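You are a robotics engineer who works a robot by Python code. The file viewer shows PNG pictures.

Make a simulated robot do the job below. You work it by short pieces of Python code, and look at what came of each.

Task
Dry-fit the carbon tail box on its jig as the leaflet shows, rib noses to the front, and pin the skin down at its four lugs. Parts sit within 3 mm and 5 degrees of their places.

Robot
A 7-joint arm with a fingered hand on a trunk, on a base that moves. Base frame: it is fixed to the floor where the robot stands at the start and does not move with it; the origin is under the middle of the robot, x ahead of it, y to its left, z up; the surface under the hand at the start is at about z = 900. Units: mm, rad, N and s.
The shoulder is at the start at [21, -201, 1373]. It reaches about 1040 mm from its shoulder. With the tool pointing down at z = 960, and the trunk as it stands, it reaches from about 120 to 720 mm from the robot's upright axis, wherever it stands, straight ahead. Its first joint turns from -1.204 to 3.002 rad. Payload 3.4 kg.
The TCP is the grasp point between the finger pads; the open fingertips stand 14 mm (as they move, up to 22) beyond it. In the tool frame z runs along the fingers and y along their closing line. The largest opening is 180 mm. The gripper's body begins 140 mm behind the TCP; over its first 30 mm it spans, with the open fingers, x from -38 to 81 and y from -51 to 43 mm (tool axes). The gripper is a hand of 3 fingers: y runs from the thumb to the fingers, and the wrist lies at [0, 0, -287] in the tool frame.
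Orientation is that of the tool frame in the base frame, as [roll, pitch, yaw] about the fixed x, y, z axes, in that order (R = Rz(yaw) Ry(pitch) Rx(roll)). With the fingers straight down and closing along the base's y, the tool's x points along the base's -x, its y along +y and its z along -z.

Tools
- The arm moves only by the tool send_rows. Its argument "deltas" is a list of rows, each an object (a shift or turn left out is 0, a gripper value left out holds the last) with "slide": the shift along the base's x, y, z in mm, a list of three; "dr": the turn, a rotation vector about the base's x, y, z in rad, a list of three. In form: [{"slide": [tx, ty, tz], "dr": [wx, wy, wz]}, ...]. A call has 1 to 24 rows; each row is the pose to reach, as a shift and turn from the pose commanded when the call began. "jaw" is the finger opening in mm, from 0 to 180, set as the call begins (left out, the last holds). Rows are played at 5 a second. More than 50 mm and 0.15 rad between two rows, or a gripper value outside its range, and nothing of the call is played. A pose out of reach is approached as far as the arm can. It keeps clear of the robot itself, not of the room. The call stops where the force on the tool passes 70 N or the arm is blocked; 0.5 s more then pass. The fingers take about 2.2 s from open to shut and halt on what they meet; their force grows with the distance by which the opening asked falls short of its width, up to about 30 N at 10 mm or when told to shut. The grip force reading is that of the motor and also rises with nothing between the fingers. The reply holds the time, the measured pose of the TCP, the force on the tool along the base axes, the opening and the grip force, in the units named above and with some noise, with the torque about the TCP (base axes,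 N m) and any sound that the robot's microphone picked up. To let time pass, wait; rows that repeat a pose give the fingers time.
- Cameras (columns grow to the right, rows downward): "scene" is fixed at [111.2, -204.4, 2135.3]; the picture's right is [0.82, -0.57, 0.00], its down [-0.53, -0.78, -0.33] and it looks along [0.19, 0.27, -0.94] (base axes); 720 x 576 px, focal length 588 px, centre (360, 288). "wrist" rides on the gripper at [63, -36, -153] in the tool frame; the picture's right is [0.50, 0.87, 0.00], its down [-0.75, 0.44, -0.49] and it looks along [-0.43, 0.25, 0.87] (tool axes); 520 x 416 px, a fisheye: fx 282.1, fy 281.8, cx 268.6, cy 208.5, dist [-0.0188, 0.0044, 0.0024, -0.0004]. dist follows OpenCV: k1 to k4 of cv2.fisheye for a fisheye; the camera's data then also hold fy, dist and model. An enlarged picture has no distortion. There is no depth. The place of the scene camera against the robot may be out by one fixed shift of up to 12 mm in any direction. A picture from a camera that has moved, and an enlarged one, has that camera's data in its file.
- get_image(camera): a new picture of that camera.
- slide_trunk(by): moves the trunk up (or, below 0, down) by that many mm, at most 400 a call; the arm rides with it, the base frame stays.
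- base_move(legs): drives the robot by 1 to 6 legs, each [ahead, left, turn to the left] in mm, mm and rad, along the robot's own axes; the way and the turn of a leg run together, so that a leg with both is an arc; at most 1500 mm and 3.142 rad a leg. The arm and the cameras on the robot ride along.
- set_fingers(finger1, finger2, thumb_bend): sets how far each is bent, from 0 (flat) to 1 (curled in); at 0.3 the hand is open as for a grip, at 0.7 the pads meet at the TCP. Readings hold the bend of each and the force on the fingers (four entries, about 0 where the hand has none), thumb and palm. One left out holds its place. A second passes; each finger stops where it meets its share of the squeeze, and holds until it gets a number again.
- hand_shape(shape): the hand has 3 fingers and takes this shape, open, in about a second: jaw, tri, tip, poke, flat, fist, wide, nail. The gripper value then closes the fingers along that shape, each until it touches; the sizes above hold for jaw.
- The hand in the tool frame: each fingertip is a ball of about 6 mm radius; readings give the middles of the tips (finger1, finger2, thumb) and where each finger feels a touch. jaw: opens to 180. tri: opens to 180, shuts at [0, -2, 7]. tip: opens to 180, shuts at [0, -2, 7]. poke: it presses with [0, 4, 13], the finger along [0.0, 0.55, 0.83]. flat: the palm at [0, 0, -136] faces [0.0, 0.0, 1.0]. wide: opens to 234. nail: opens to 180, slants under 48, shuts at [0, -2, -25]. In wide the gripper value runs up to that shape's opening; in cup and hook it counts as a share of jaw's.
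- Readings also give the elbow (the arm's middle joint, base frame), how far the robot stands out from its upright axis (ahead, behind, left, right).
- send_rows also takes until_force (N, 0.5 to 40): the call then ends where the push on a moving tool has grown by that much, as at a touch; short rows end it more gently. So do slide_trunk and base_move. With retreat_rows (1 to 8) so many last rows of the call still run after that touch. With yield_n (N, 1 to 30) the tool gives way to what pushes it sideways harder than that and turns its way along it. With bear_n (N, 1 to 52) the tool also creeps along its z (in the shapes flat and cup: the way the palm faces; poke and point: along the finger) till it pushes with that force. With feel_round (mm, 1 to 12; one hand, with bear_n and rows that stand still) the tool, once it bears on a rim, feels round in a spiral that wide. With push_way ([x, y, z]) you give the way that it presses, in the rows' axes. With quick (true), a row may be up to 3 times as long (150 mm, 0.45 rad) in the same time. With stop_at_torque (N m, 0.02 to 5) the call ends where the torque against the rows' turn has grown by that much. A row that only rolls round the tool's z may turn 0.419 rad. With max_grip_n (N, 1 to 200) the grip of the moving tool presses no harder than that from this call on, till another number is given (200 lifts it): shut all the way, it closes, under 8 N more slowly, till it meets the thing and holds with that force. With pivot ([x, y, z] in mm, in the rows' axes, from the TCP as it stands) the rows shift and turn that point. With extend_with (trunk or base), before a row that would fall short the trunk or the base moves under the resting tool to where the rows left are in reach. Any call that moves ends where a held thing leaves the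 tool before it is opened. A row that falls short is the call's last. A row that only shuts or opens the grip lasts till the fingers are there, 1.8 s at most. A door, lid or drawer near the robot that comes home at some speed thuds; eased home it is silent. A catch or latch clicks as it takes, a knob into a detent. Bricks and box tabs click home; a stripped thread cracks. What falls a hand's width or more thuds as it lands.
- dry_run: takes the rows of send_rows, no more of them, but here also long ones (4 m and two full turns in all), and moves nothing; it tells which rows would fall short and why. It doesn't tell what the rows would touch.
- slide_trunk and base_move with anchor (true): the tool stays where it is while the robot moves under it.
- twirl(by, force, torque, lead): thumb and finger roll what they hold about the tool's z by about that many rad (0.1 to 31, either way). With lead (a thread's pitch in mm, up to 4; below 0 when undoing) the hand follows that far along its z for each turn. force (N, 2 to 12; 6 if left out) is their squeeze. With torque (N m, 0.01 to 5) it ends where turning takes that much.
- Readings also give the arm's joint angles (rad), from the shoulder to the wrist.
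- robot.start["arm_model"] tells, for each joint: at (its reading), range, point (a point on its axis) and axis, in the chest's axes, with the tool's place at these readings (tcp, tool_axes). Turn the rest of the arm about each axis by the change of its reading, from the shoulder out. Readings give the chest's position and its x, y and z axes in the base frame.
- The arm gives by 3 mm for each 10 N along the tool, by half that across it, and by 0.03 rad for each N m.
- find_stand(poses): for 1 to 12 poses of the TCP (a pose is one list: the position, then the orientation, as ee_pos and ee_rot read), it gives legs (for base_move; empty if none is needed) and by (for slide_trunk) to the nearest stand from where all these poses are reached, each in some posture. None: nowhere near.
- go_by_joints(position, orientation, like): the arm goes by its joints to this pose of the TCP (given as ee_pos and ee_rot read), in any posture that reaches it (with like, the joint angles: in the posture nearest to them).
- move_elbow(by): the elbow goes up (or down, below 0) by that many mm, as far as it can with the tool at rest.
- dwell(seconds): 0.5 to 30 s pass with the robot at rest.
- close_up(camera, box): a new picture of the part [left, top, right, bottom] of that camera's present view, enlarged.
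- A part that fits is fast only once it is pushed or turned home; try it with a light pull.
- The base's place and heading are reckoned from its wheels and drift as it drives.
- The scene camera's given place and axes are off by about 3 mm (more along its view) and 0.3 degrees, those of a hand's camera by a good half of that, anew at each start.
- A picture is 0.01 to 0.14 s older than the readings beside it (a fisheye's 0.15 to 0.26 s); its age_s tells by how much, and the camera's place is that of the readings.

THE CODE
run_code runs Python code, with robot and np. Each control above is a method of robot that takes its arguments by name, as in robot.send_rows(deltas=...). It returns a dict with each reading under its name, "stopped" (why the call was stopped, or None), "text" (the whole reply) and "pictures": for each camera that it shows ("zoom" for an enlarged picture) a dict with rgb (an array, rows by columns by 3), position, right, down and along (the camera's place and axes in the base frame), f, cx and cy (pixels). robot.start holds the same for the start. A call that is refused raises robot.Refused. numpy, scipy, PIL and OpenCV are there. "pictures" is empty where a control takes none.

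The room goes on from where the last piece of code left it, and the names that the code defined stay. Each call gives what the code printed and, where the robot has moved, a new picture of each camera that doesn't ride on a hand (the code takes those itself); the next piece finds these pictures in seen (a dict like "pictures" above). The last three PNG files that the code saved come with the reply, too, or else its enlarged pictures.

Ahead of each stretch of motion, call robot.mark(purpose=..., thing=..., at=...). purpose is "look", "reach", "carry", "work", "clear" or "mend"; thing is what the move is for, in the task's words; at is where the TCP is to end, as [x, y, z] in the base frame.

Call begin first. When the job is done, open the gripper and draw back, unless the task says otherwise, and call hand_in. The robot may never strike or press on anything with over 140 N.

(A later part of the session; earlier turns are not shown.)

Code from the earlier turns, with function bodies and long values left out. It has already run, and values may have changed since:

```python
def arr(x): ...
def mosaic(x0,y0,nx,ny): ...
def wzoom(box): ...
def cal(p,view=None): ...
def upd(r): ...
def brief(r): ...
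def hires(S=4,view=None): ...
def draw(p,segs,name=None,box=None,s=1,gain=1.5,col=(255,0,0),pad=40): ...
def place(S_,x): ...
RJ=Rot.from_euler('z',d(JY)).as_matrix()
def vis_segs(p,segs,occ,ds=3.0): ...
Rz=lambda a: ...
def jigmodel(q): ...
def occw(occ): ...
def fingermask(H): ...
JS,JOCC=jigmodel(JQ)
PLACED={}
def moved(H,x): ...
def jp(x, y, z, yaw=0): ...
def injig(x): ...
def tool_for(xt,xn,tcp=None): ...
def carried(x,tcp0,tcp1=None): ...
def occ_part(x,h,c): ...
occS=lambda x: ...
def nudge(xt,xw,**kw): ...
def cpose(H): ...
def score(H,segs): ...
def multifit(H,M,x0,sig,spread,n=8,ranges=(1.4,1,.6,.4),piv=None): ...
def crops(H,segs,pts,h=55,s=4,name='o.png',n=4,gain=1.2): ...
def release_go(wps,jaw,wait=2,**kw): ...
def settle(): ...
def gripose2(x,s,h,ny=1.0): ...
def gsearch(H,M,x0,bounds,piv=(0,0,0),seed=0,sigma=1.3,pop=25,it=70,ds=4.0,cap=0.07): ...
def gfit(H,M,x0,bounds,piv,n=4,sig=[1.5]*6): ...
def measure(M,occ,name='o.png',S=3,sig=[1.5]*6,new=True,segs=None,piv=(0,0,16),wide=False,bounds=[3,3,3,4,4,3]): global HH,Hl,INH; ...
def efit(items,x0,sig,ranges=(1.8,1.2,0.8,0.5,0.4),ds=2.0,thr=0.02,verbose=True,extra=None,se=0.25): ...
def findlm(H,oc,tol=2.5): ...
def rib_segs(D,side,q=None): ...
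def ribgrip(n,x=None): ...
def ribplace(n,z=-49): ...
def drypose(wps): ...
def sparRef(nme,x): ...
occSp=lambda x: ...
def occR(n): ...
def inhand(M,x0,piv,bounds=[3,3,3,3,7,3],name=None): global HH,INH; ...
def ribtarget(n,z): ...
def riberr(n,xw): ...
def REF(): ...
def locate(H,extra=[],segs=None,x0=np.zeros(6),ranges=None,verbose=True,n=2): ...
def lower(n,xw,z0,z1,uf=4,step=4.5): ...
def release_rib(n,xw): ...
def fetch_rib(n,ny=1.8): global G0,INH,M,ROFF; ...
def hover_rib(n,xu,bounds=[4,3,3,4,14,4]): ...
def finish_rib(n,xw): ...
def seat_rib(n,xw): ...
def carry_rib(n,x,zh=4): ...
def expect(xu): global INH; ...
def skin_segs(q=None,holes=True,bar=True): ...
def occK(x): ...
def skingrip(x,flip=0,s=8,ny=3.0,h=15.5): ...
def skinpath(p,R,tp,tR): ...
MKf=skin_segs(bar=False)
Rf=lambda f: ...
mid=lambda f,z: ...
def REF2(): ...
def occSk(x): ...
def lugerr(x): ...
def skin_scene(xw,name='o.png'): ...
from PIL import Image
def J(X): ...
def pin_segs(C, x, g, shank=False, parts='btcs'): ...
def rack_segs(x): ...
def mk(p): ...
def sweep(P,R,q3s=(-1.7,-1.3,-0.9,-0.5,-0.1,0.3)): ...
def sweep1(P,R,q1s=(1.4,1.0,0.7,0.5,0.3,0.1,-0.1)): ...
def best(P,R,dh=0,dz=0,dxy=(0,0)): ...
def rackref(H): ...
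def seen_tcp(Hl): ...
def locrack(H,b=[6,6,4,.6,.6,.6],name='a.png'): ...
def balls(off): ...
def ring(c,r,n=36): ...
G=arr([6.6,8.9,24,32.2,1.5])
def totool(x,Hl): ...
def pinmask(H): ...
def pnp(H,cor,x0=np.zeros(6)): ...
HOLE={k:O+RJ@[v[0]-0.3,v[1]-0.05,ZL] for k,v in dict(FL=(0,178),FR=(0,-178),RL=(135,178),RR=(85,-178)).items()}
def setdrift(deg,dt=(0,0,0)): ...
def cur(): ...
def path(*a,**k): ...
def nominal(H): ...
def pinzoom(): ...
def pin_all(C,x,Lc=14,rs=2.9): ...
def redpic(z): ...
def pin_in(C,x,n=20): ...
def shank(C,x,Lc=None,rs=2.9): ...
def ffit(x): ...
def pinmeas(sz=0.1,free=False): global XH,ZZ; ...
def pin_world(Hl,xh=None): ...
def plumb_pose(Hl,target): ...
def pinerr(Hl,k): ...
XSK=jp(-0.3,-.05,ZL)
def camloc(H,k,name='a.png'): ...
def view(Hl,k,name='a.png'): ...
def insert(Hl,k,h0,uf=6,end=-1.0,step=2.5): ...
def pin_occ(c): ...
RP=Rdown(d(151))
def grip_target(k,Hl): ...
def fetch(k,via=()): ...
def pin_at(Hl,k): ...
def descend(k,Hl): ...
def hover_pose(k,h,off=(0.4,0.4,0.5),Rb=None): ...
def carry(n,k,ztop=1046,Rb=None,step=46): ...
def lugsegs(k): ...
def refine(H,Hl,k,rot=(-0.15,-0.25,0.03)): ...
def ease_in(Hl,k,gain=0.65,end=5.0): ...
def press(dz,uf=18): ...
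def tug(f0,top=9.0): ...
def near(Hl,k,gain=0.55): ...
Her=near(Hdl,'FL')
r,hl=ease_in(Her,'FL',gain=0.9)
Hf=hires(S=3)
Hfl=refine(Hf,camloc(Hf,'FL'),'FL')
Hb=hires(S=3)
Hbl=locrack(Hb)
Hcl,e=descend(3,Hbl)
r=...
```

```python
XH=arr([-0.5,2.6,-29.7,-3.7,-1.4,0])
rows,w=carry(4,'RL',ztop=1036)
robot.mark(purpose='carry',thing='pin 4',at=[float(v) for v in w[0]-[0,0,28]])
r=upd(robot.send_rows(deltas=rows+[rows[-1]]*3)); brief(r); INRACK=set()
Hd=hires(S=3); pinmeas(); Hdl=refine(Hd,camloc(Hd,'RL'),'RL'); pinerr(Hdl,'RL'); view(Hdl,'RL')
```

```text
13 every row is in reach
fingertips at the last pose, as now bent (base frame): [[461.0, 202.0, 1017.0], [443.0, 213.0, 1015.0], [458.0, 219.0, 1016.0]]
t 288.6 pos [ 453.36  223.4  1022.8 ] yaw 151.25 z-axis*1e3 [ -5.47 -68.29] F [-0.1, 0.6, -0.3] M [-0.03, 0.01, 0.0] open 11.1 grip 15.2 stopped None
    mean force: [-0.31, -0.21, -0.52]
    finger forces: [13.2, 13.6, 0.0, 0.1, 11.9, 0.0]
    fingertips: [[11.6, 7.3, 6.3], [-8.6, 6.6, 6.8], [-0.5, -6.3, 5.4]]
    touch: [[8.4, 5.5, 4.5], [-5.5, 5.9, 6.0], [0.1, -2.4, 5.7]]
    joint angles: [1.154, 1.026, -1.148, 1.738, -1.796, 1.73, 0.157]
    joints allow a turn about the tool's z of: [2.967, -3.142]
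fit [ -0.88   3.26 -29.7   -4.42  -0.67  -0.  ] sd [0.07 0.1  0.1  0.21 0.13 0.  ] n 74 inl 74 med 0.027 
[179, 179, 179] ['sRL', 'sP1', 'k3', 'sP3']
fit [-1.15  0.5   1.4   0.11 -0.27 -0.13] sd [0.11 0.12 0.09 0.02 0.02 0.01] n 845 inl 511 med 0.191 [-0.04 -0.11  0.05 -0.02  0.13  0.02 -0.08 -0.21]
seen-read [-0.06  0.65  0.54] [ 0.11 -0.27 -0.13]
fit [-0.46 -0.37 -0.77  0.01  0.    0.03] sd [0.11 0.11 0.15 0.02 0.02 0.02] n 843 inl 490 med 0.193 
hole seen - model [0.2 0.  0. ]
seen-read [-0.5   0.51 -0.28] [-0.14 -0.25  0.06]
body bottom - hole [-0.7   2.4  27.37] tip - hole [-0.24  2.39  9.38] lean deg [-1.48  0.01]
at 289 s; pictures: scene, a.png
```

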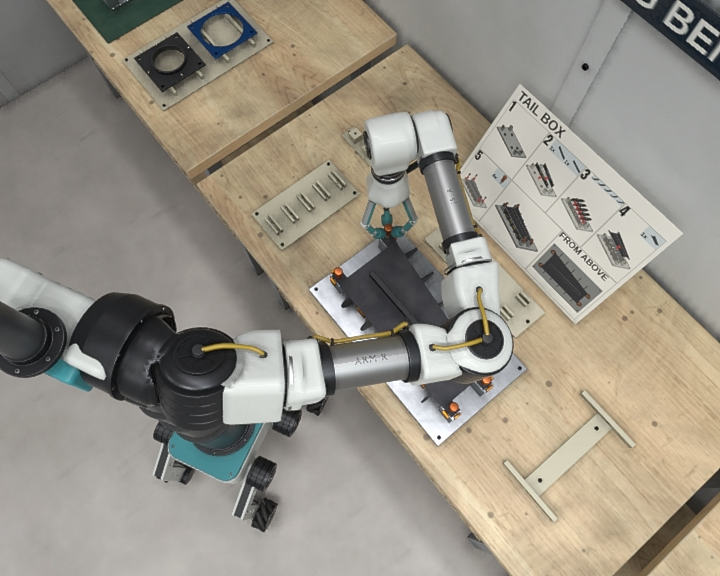

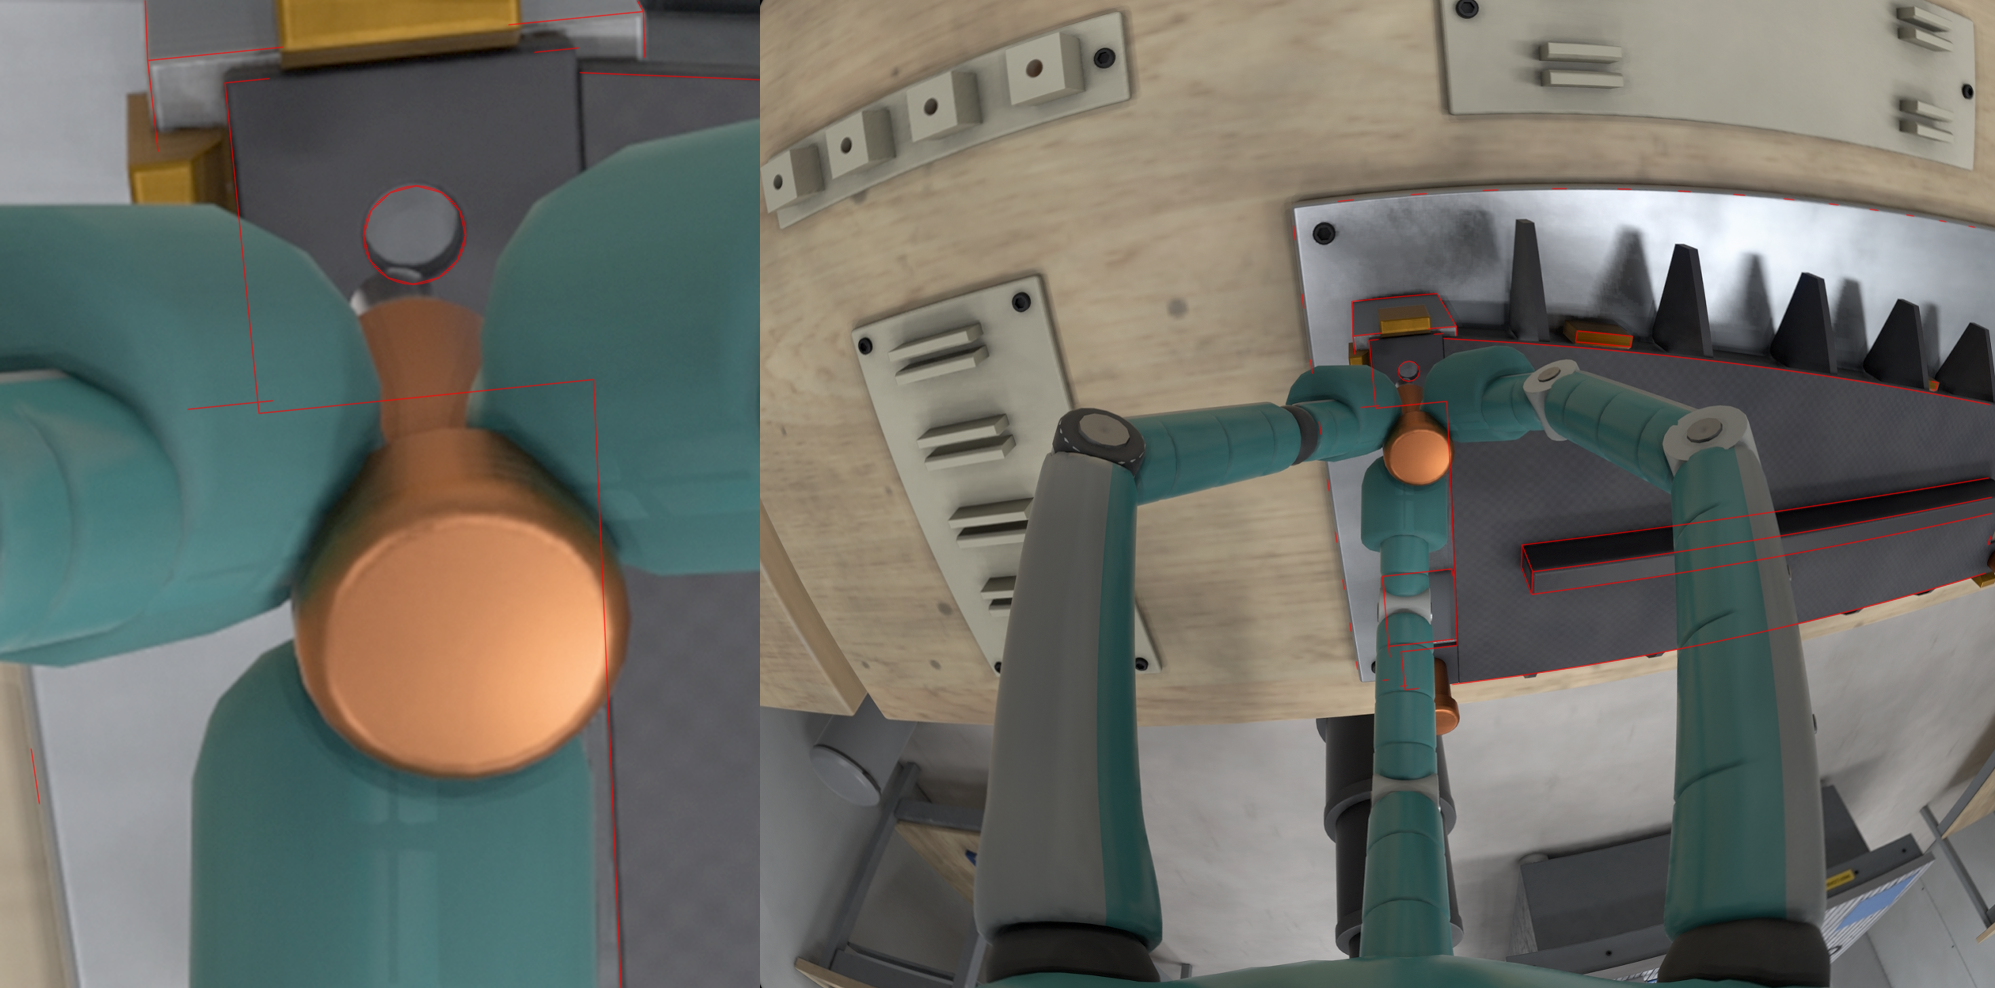

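```python
HOLE['RL']=HOLE['RL']+RJ@[0.15,0,0]
Her=near(Hdl,'RL',gain=0.85)
```

```text
[ 1.74 -1.87 -6.42]
t 289.9 pos [ 456.2   220.14 1016.9 ] yaw 151.22 z-axis*1e3 [-34.2  -68.52] F [0.0, -0.1, 0.3] M [0.02, -0.03, -0.02] open 11.4 grip 15.3 stopped None
    mean force: [0.2, -0.06, -0.33]
    finger forces: [13.9, 14.5, 0.1, 0.0, 11.8, 0.0]
    fingertips: [[11.6, 7.3, 6.3], [-8.7, 5.7, 5.8], [-0.5, -6.3, 5.4]]
    touch: [[7.7, 6.0, 4.6], [-5.9, 5.3, 5.9], [0.5, -4.8, 4.8]]
    joint angles: [1.141, 1.026, -1.15, 1.71, -1.782, 1.723, 0.131]
    joints allow a turn about the tool's z of: [2.967, -3.142]
fit [ -0.83   3.46 -29.69  -3.82  -0.55  -0.  ] sd [0.07 0.09 0.1  0.18 0.13 0.  ] n 75 inl 74 med 0.03 
[173, 172, 172] ['sRL', 'sP1', 'k3', 'sP3']
fit [-3.17  0.55  0.46 -0.05 -0.31 -0.  ] sd [0.1  0.11 0.09 0.02 0.02 0.01] n 794 inl 512 med 0.168 [-0.07 -0.05  0.04 -0.01  0.12  0.01 -0.07 -0.21]
seen-read [-1.98  0.12 -0.43] [-0.05 -0.31 -0.  ]
fit [-0.25 -0.22 -0.66  0.01  0.   -0.01] sd [0.1  0.12 0.16 0.02 0.02 0.02] n 790 inl 483 med 0.166 
hole seen - model [0.21 0.25 0.  ]
seen-read [-2.18  0.03 -1.12] [-0.14 -0.25  0.02]
body bottom - hole [-1.09 -1.5  20.69] tip - hole [-1.21 -1.63  2.69] lean deg [0.4  0.42]
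at 290 s; pictures: scene, a.png
```

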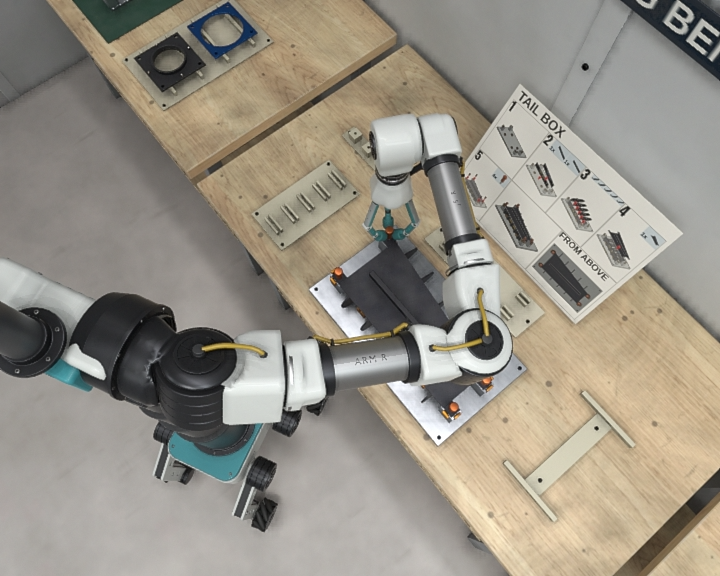

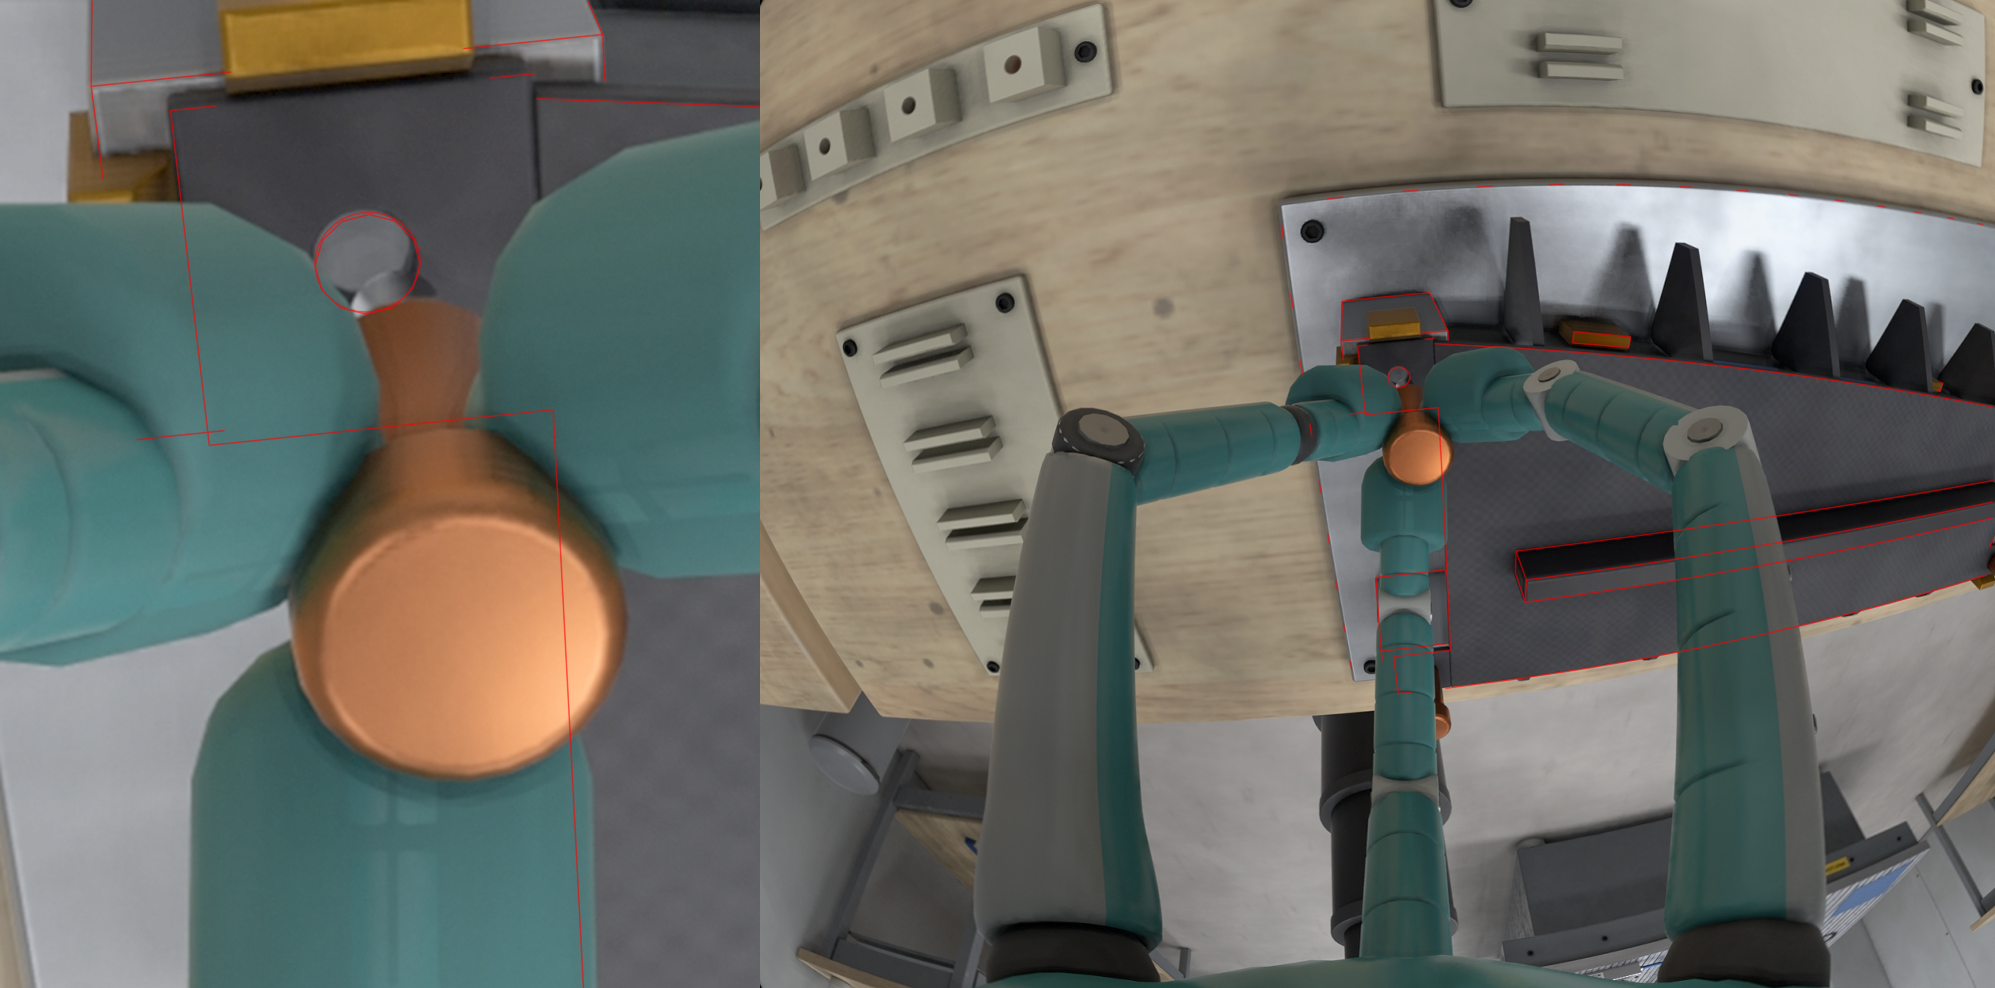

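```python
robot.mark(purpose='work',thing='pin 4',at=[float(v) for v in plumb_pose(Her,HOLE['RL'])[0]])
r,hl=ease_in(Her,'RL',gain=0.9)
if not r['stopped'] and r['contact_force'][2]<6:
    r=press(hl+7.5,uf=22)
    if 'snap' in r['text']:
        r=tug(r['contact_force'][2],top=7.5)
Hf=hires(S=3); pinmeas(); Hfl=refine(Hf,camloc(Hf,'RL'),'RL'); pinerr(Hfl,'RL'); view(Hfl,'RL')
```

```text
shift [0.93 1.53 0.  ] down 14.5
t 291.8 pos [ 455.18  221.52 1002.6 ] yaw 151.23 z-axis*1e3 [-35.07 -68.04] F [0.3, 0.9, 3.5] M [0.05, 0.01, 0.01] open 11.7 grip 15.2 stopped None
    finger forces: [14.3, 15.0, 0.0, 0.1, 11.8, 0.0]
    fingertips: [[9.8, 6.8, 5.6], [-8.7, 5.7, 5.8], [-0.5, -6.3, 5.4]]
    touch: [[8.2, 5.9, 5.6], [-6.0, 4.6, 5.2], [-0.2, -3.7, 5.9]]
    joint angles: [1.122, 1.021, -1.157, 1.698, -1.796, 1.698, 0.124]
    joints allow a turn about the tool's z of: [2.967, -3.142]
t 293.8 pos [456.79 221.15 992.2 ] yaw 151.39 z-axis*1e3 [-32.64 -68.22] F [-0.7, 0.0, 10.1] M [-0.02, 0.02, -0.02] open 12.4 grip 15.1 stopped None
    finger forces: [15.5, 16.0, 0.1, 0.0, 11.3, 0.1]
    fingertips: [[9.8, 6.8, 5.6], [-8.7, 5.7, 5.8], [-0.1, -6.2, 6.4]]
    touch: [[7.0, 5.6, 4.9], [-6.2, 6.2, 6.3], [-1.0, -2.4, 5.3]]
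    joint angles: [1.108, 1.018, -1.162, 1.688, -1.806, 1.679, 0.117]
    joints allow a turn about the tool's z of: [2.967, -3.142]
    heard: snap
t 295.1 pos [455.98 221.43 993.6 ] yaw 151.22 z-axis*1e3 [-33.72 -67.64] F [-0.4, 2.3, -1.0] M [0.09, 0.03, 0.0] open 12.3 grip 14.8 stopped None
    finger forces: [15.2, 15.8, 0.0, 0.0, 11.1, 0.0]
    fingertips: [[9.8, 6.8, 5.6], [-8.7, 5.7, 5.8], [0.2, -7.1, 6.5]]
    touch: [[8.1, 6.3, 4.6], [-5.5, 4.4, 6.1], [-0.1, -3.9, 6.2]]
    joint angles: [1.108, 1.019, -1.161, 1.693, -1.805, 1.682, 0.12]
    joints allow a turn about the tool's z of: [2.967, -3.142]
fit [ -0.55   3.51 -29.68  -3.76  -0.61  -0.  ] sd [0.1  0.12 0.1  0.25 0.19 0.  ] n 75 inl 68 med 0.027 
[153, 153, 153] ['sRL', 'sP1', 'k3', 'k5']
fit [-2.24  0.99  0.78 -0.08 -0.31  0.06] sd [0.12 0.11 0.1  0.02 0.03 0.02] n 728 inl 533 med 0.102 [-0.14 -0.05  0.04 -0.01  0.1   0.01  0.08  0.01]
seen-read [-1.02  0.42 -0.1 ] [-0.08 -0.31  0.06]
fit [-0.12 -0.06 -0.45  0.01 -0.    0.03] sd [0.11 0.12 0.15 0.02 0.02 0.03] n 720 inl 515 med 0.125 
hole seen - model [0. 0. 0.]
seen-read [-1.1   0.38 -0.58] [-0.14 -0.25  0.06]
body bottom - hole [-0.3   0.2  -2.06] tip - hole [ -0.44   0.07 -20.06] lean deg [0.45 0.39]
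at 295 s; pictures: scene, a.png
```

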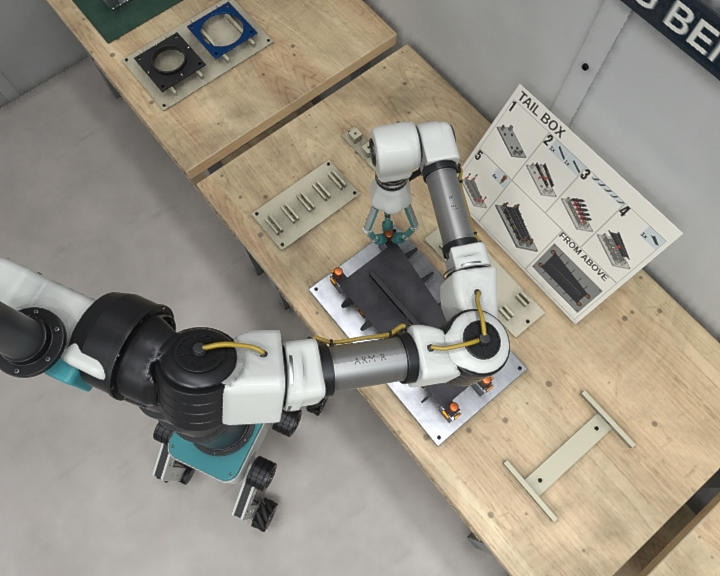

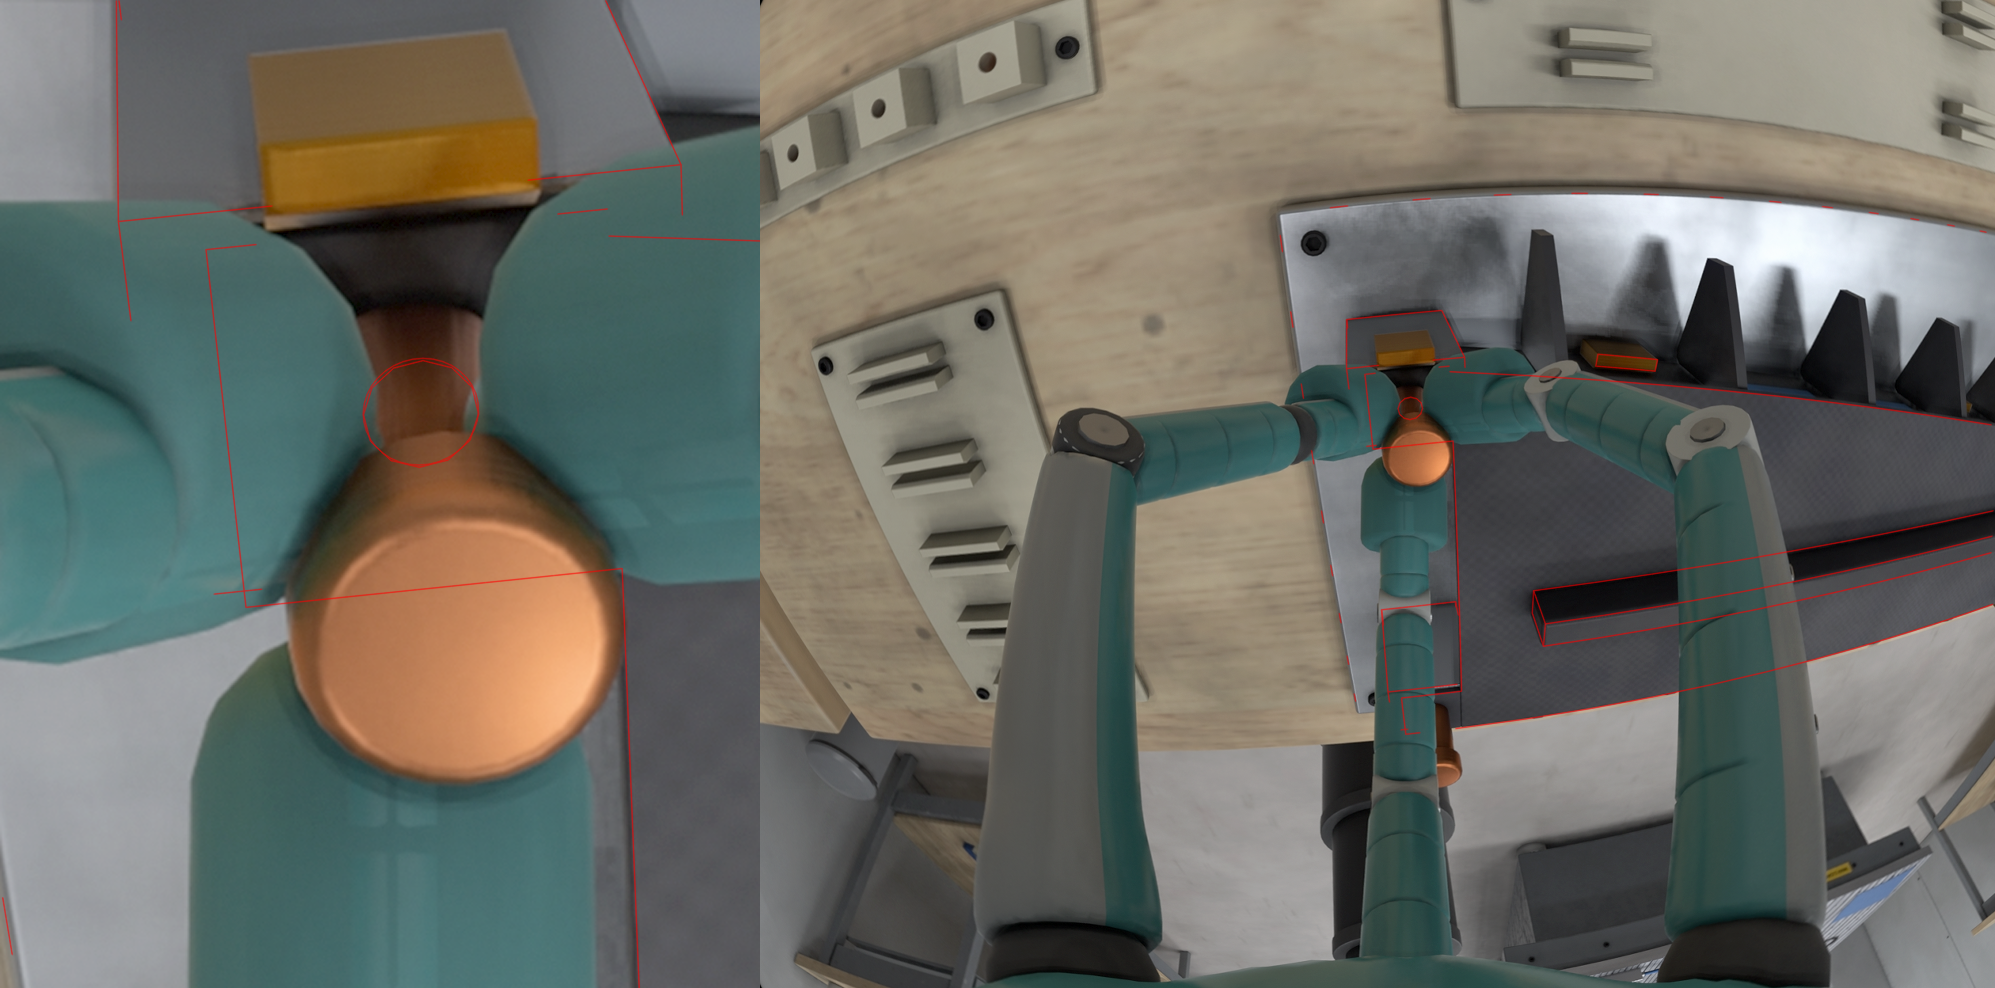

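```python
rows=[dict(slide=[0,0,z]) for z in (1,2,2.8,2.8)]
r=upd(robot.send_rows(deltas=rows,until_force=3.5)); brief(r)
if cur()[0][2]<995.8 and (r['stopped'] or r['contact_force'][2]<-2.5):
    p0,R0=cur(); end=arr([500,520,1100.])
    wps=[(p0+[0,0,34],R0),(p0+[5,50,85],RP),(end,RP)]
    robot.mark(purpose='clear',thing='pin 4',at=[float(v) for v in end])
    r=upd(robot.send_rows(deltas=[{}]*3+path(wps,step=36),jaw=45)); brief(r)
    settle()
    JF=cal(mosaic(300,190,2,3))
    S_=np.r_[place(MKf,XSK),np.concatenate([pin_segs(JF['position'],np.r_[HOLE[k],0,0,0],G) for k in HOLE])]
    draw(JF,S_,'a.png',s=1.1,gain=1.3)
    for k in HOLE:
        Hq=redpic(JF); xx=efit([(Hq,lambda x:pin_segs(JF['position'],np.r_[HOLE[k]+x[:3],x[3:5],0],G,parts='bt'))],np.zeros(5),[.15,.15,3,.5,.5],ranges=(1,.6,.4),ds=1.0,se=0.15,verbose=False); print(k,RJ.T@xx[:3],xx[3:])
    HF=hires(S=3); Image.fromarray(HF['rgb']).save('b.png')
```

```text
t 296.2 pos [455.99 221.13 993.9 ] yaw 151.34 z-axis*1e3 [-33.11 -66.83] F [-0.6, 2.5, -3.5] M [0.11, -0.01, -0.03] open 11.3 grip 15.0 stopped stopped in row 3: the force on the tool changed by as much as was asked; the commanded pose now lies on the row's line, as far along as the tool got
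    finger forces: [14.4, 15.5, 0.1, 0.0, 11.0, 0.0]
    fingertips: [[9.9, 5.8, 5.7], [-8.7, 5.7, 5.8], [0.2, -7.1, 6.5]]
    touch: [[8.3, 6.0, 4.3], [-5.8, 4.9, 6.1], [0.3, -3.0, 6.3]]
    joint angles: [1.108, 1.023, -1.159, 1.698, -1.803, 1.681, 0.122]
    joints allow a turn about the tool's z of: [2.967, -3.142]
    stopped in row 3: the force on the tool changed by as much as was asked; the commanded pose now lies on the row's line, as far along as the tool got
t 301.4 pos [ 502.33  519.11 1100.3 ] yaw 150.83 z-axis*1e3 [-1.65 -0.9 ] F [-0.2, 0.0, 0.1] M [0.02, -0.02, 0.0] open 44.1 grip 0.0 stopped None
    finger forces: [0.0, 0.0, 0.1, 0.0, 0.1, 0.0]
    fingertips: [[25.2, 14.8, 7.3], [-25.2, 15.3, 7.1], [-0.3, -29.5, 7.1]]
    joint angles: [1.447, 0.283, -1.178, 0.894, -1.899, 1.768, 0.061]
    joints allow a turn about the tool's z of: [2.967, -2.967]
t 301.9 pos [ 501.83  519.1  1099.9 ] yaw 150.83 z-axis*1e3 [-1.65 -0.9 ] F [0.4, 0.0, -0.1] M [-0.02, 0.0, -0.02] open 44.1 grip 0.1 stopped None
    mean force: [-0.13, -0.24, -0.08]
    finger forces: [0.0, 0.1, 0.1, 0.0, 0.0, 0.0]
    fingertips: [[25.2, 14.8, 7.3], [-25.2, 15.3, 7.1], [-0.3, -29.5, 7.1]]
    joint angles: [1.445, 0.284, -1.178, 0.899, -1.899, 1.766, 0.065]
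FL [ 0.05 -0.03  1.02] [-0.24 -0.55]
FR [-0.02  0.08  0.38] [-0.47 -0.09]
RL [ 0.14 -0.13  1.  ] [0.65 0.1 ]
RR [-0.   -0.01  0.65] [0.5  0.03]
at 302 s; pictures: scene, a.png, b.png
```

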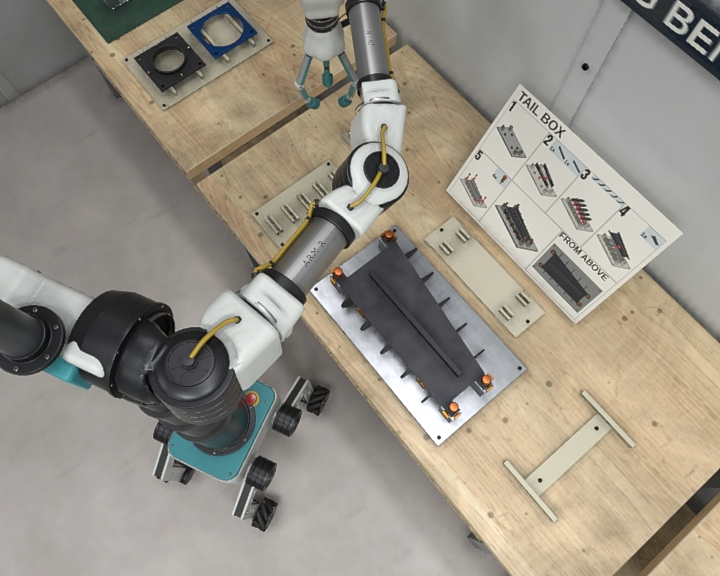

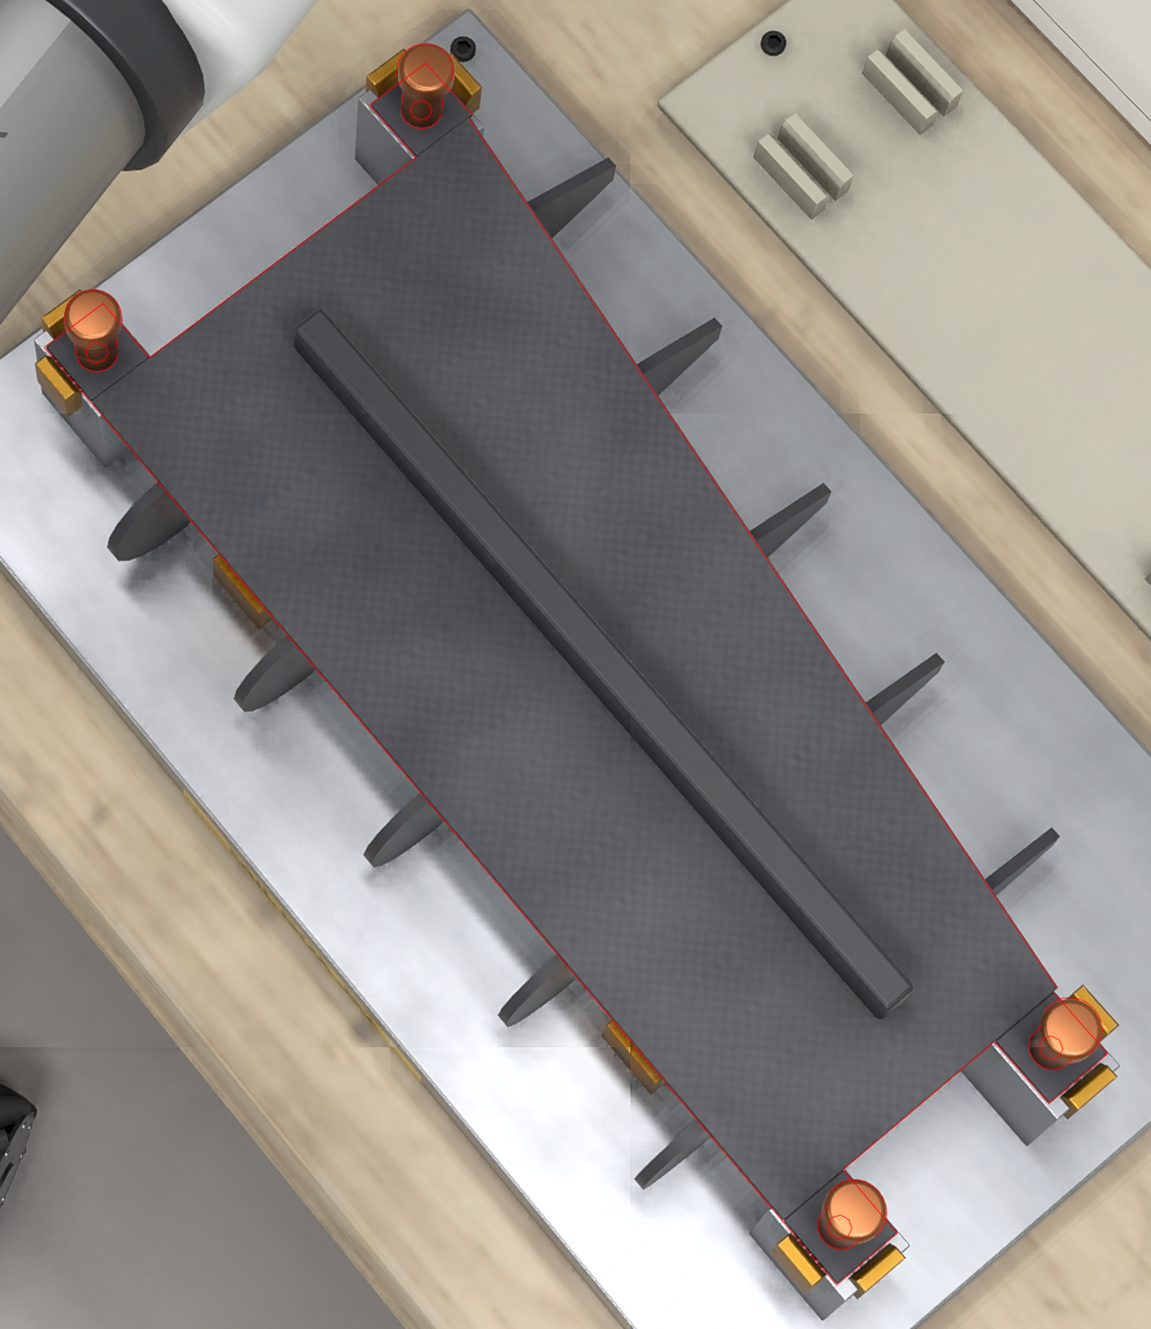

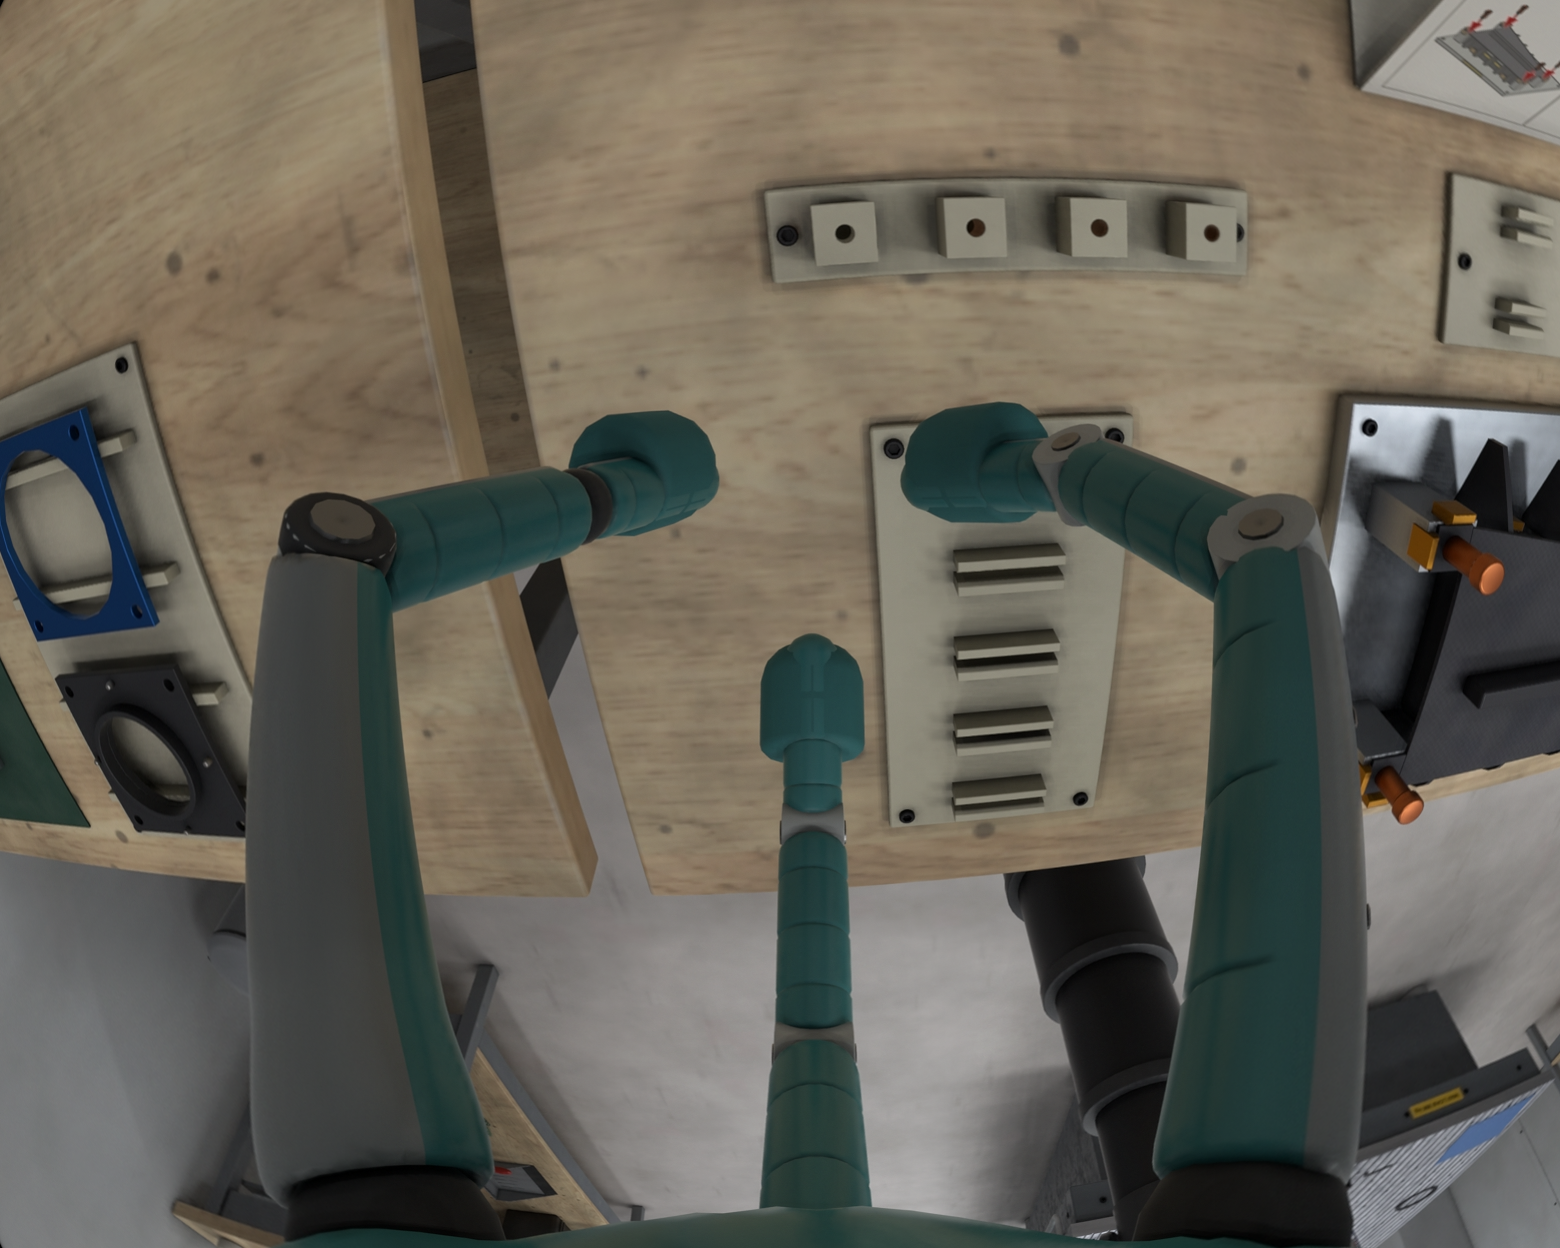

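```python
oc=occw(JOCC)+PLACED['skin'][1]
S_=np.concatenate([PLACED[k][0] for k in ('R1','R2','R3','R4','R5')])
draw(JF,vis_segs(JF,S_,oc)(S_),'a.png',s=1.2,gain=1.4)
r=robot.close_up(camera='scene',box=[485,195,615,315]); Image.fromarray(r['pictures']['zoom']['rgb']).resize((1300,int(1300*r['pictures']['zoom']['rgb'].shape[0]/r['pictures']['zoom']['rgb'].shape[1])),Image.LANCZOS).save('b.png')
z=wzoom([430,150,520,285]); Image.fromarray((255*(z['rgb']/255.)**(1/1.4)).astype(np.uint8)).resize((z['rgb'].shape[1]*2,z['rgb'].shape[0]*2),Image.LANCZOS).save('c.png')
```

```text
at 302 s; pictures: a.png, b.png, c.png
```

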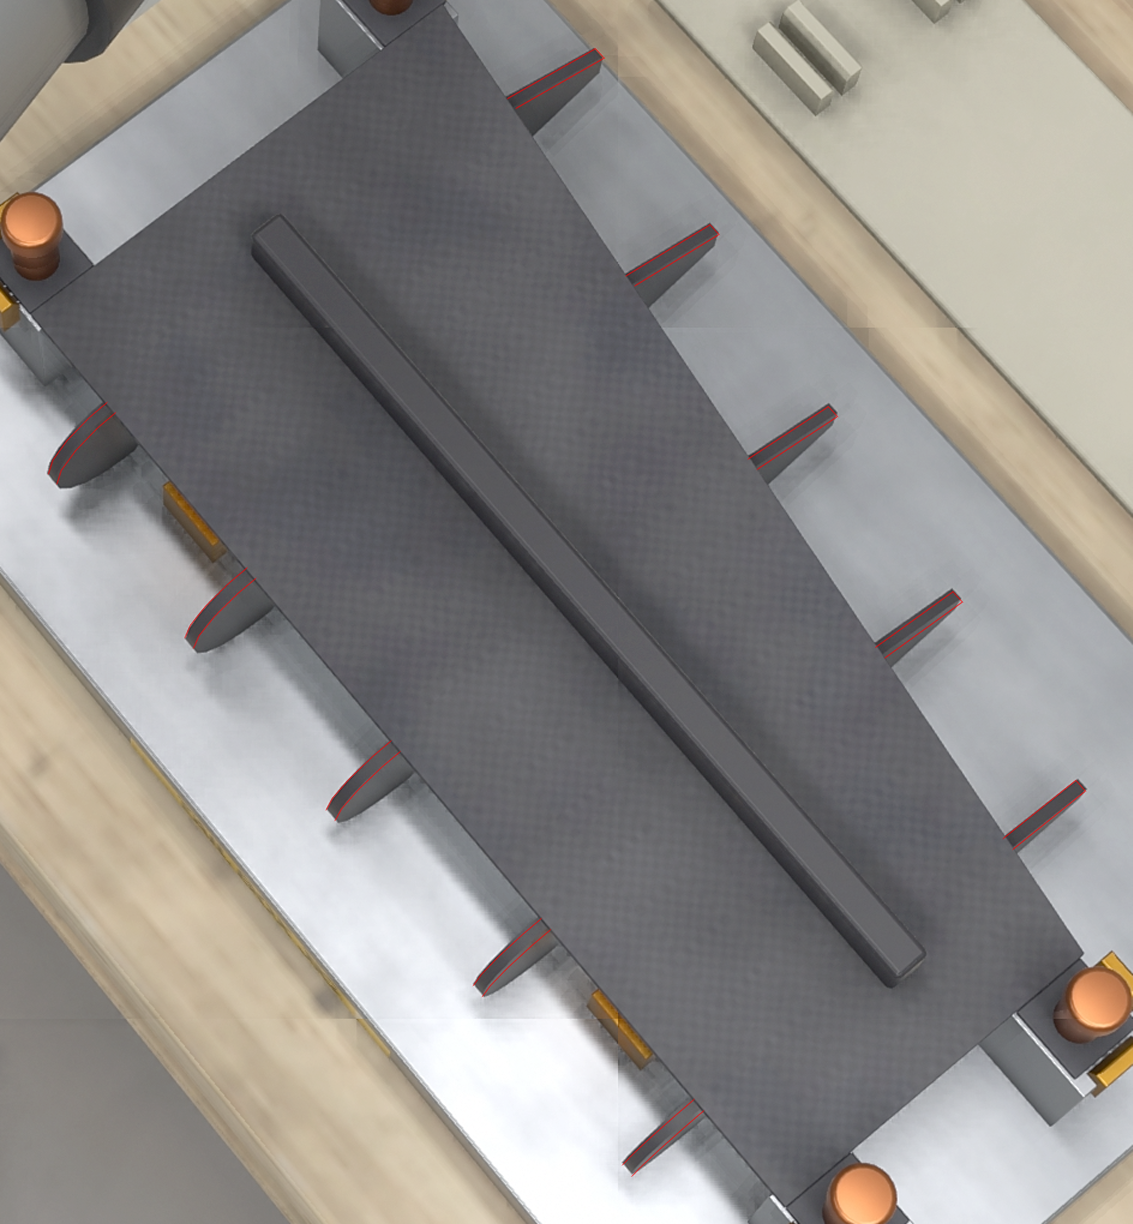

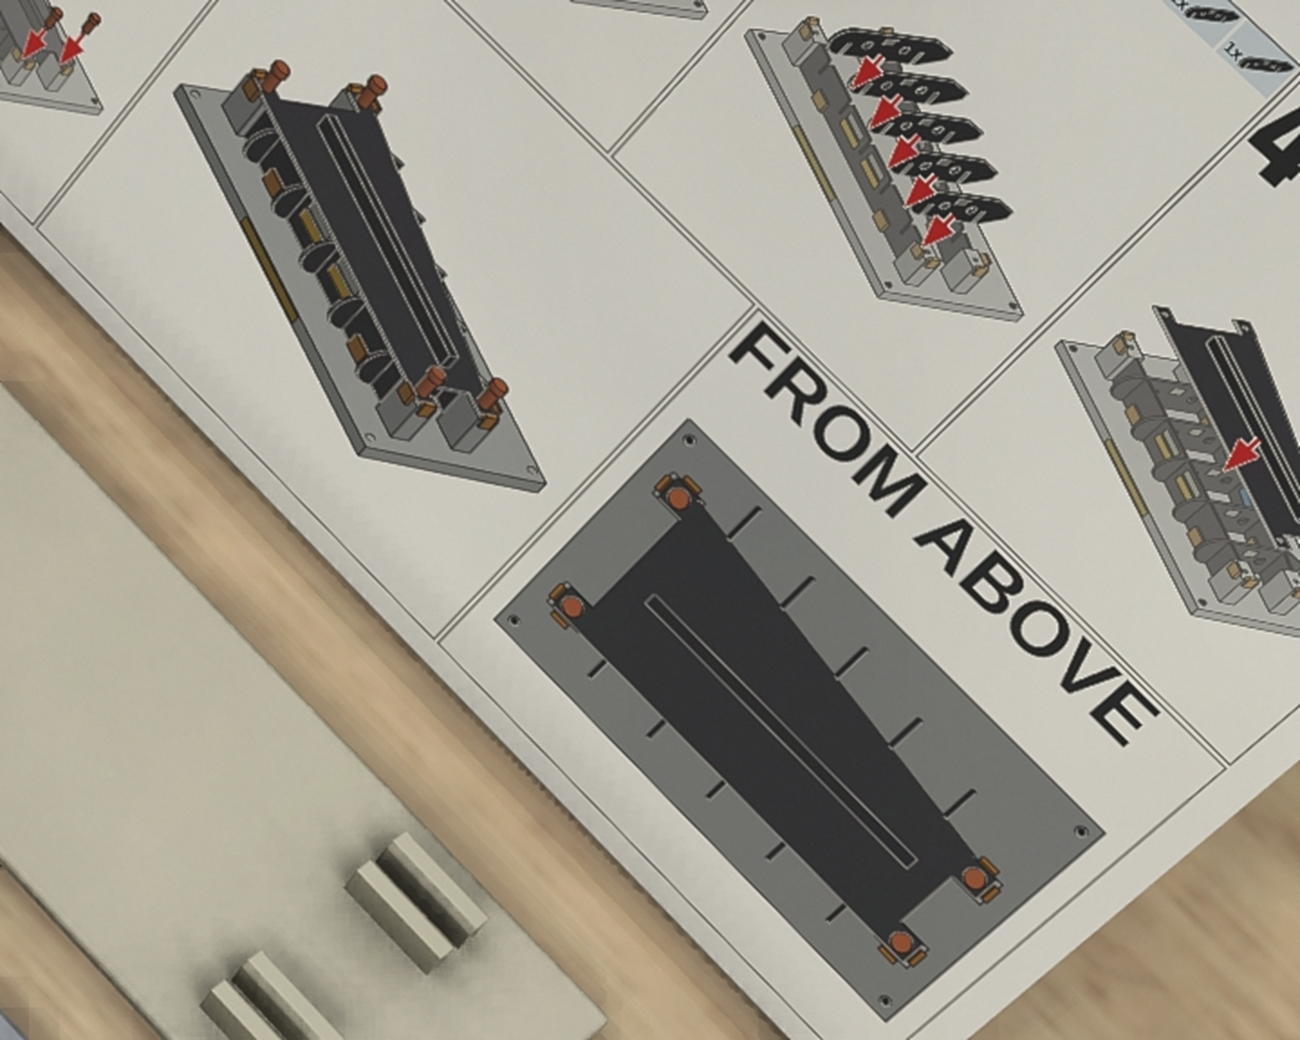

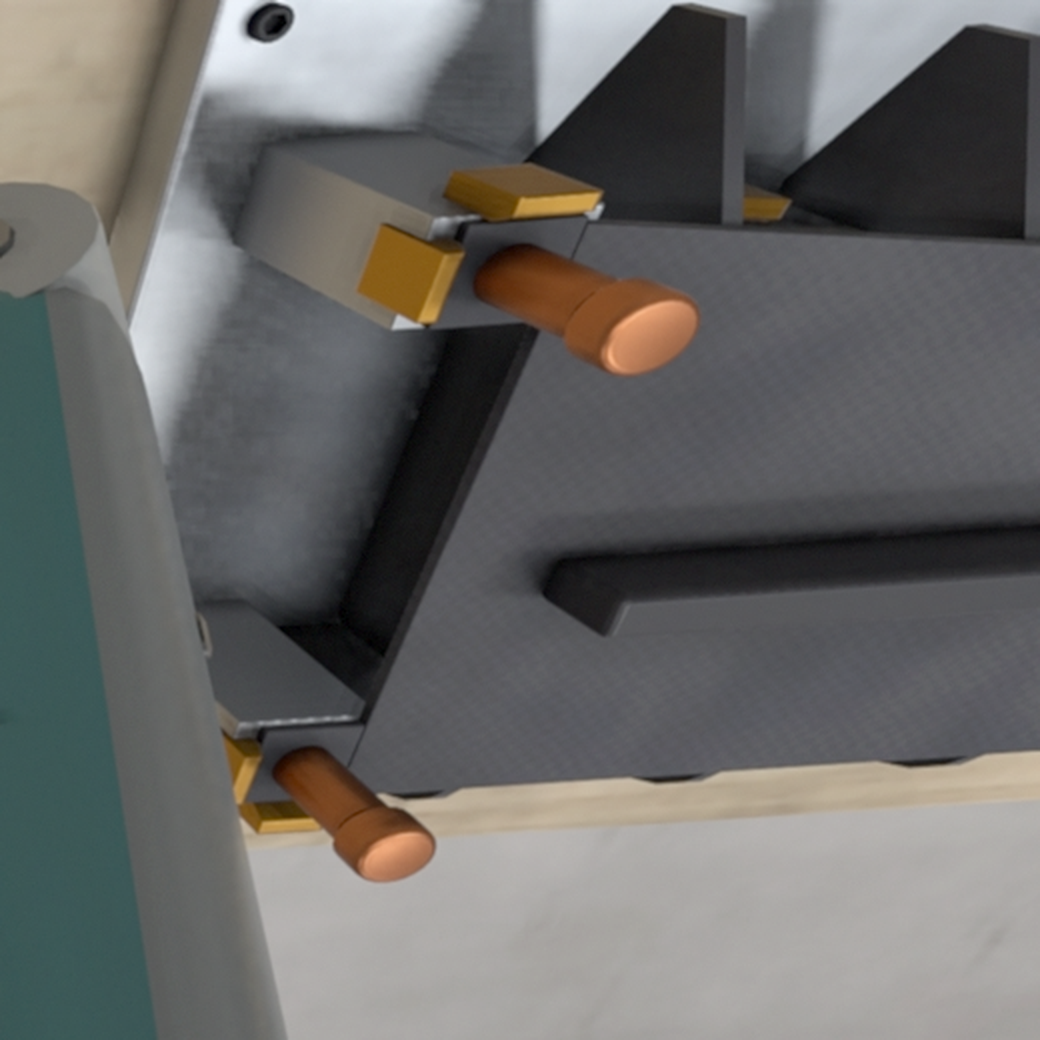

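Request:
hand_in()

```text
Handed in.
```

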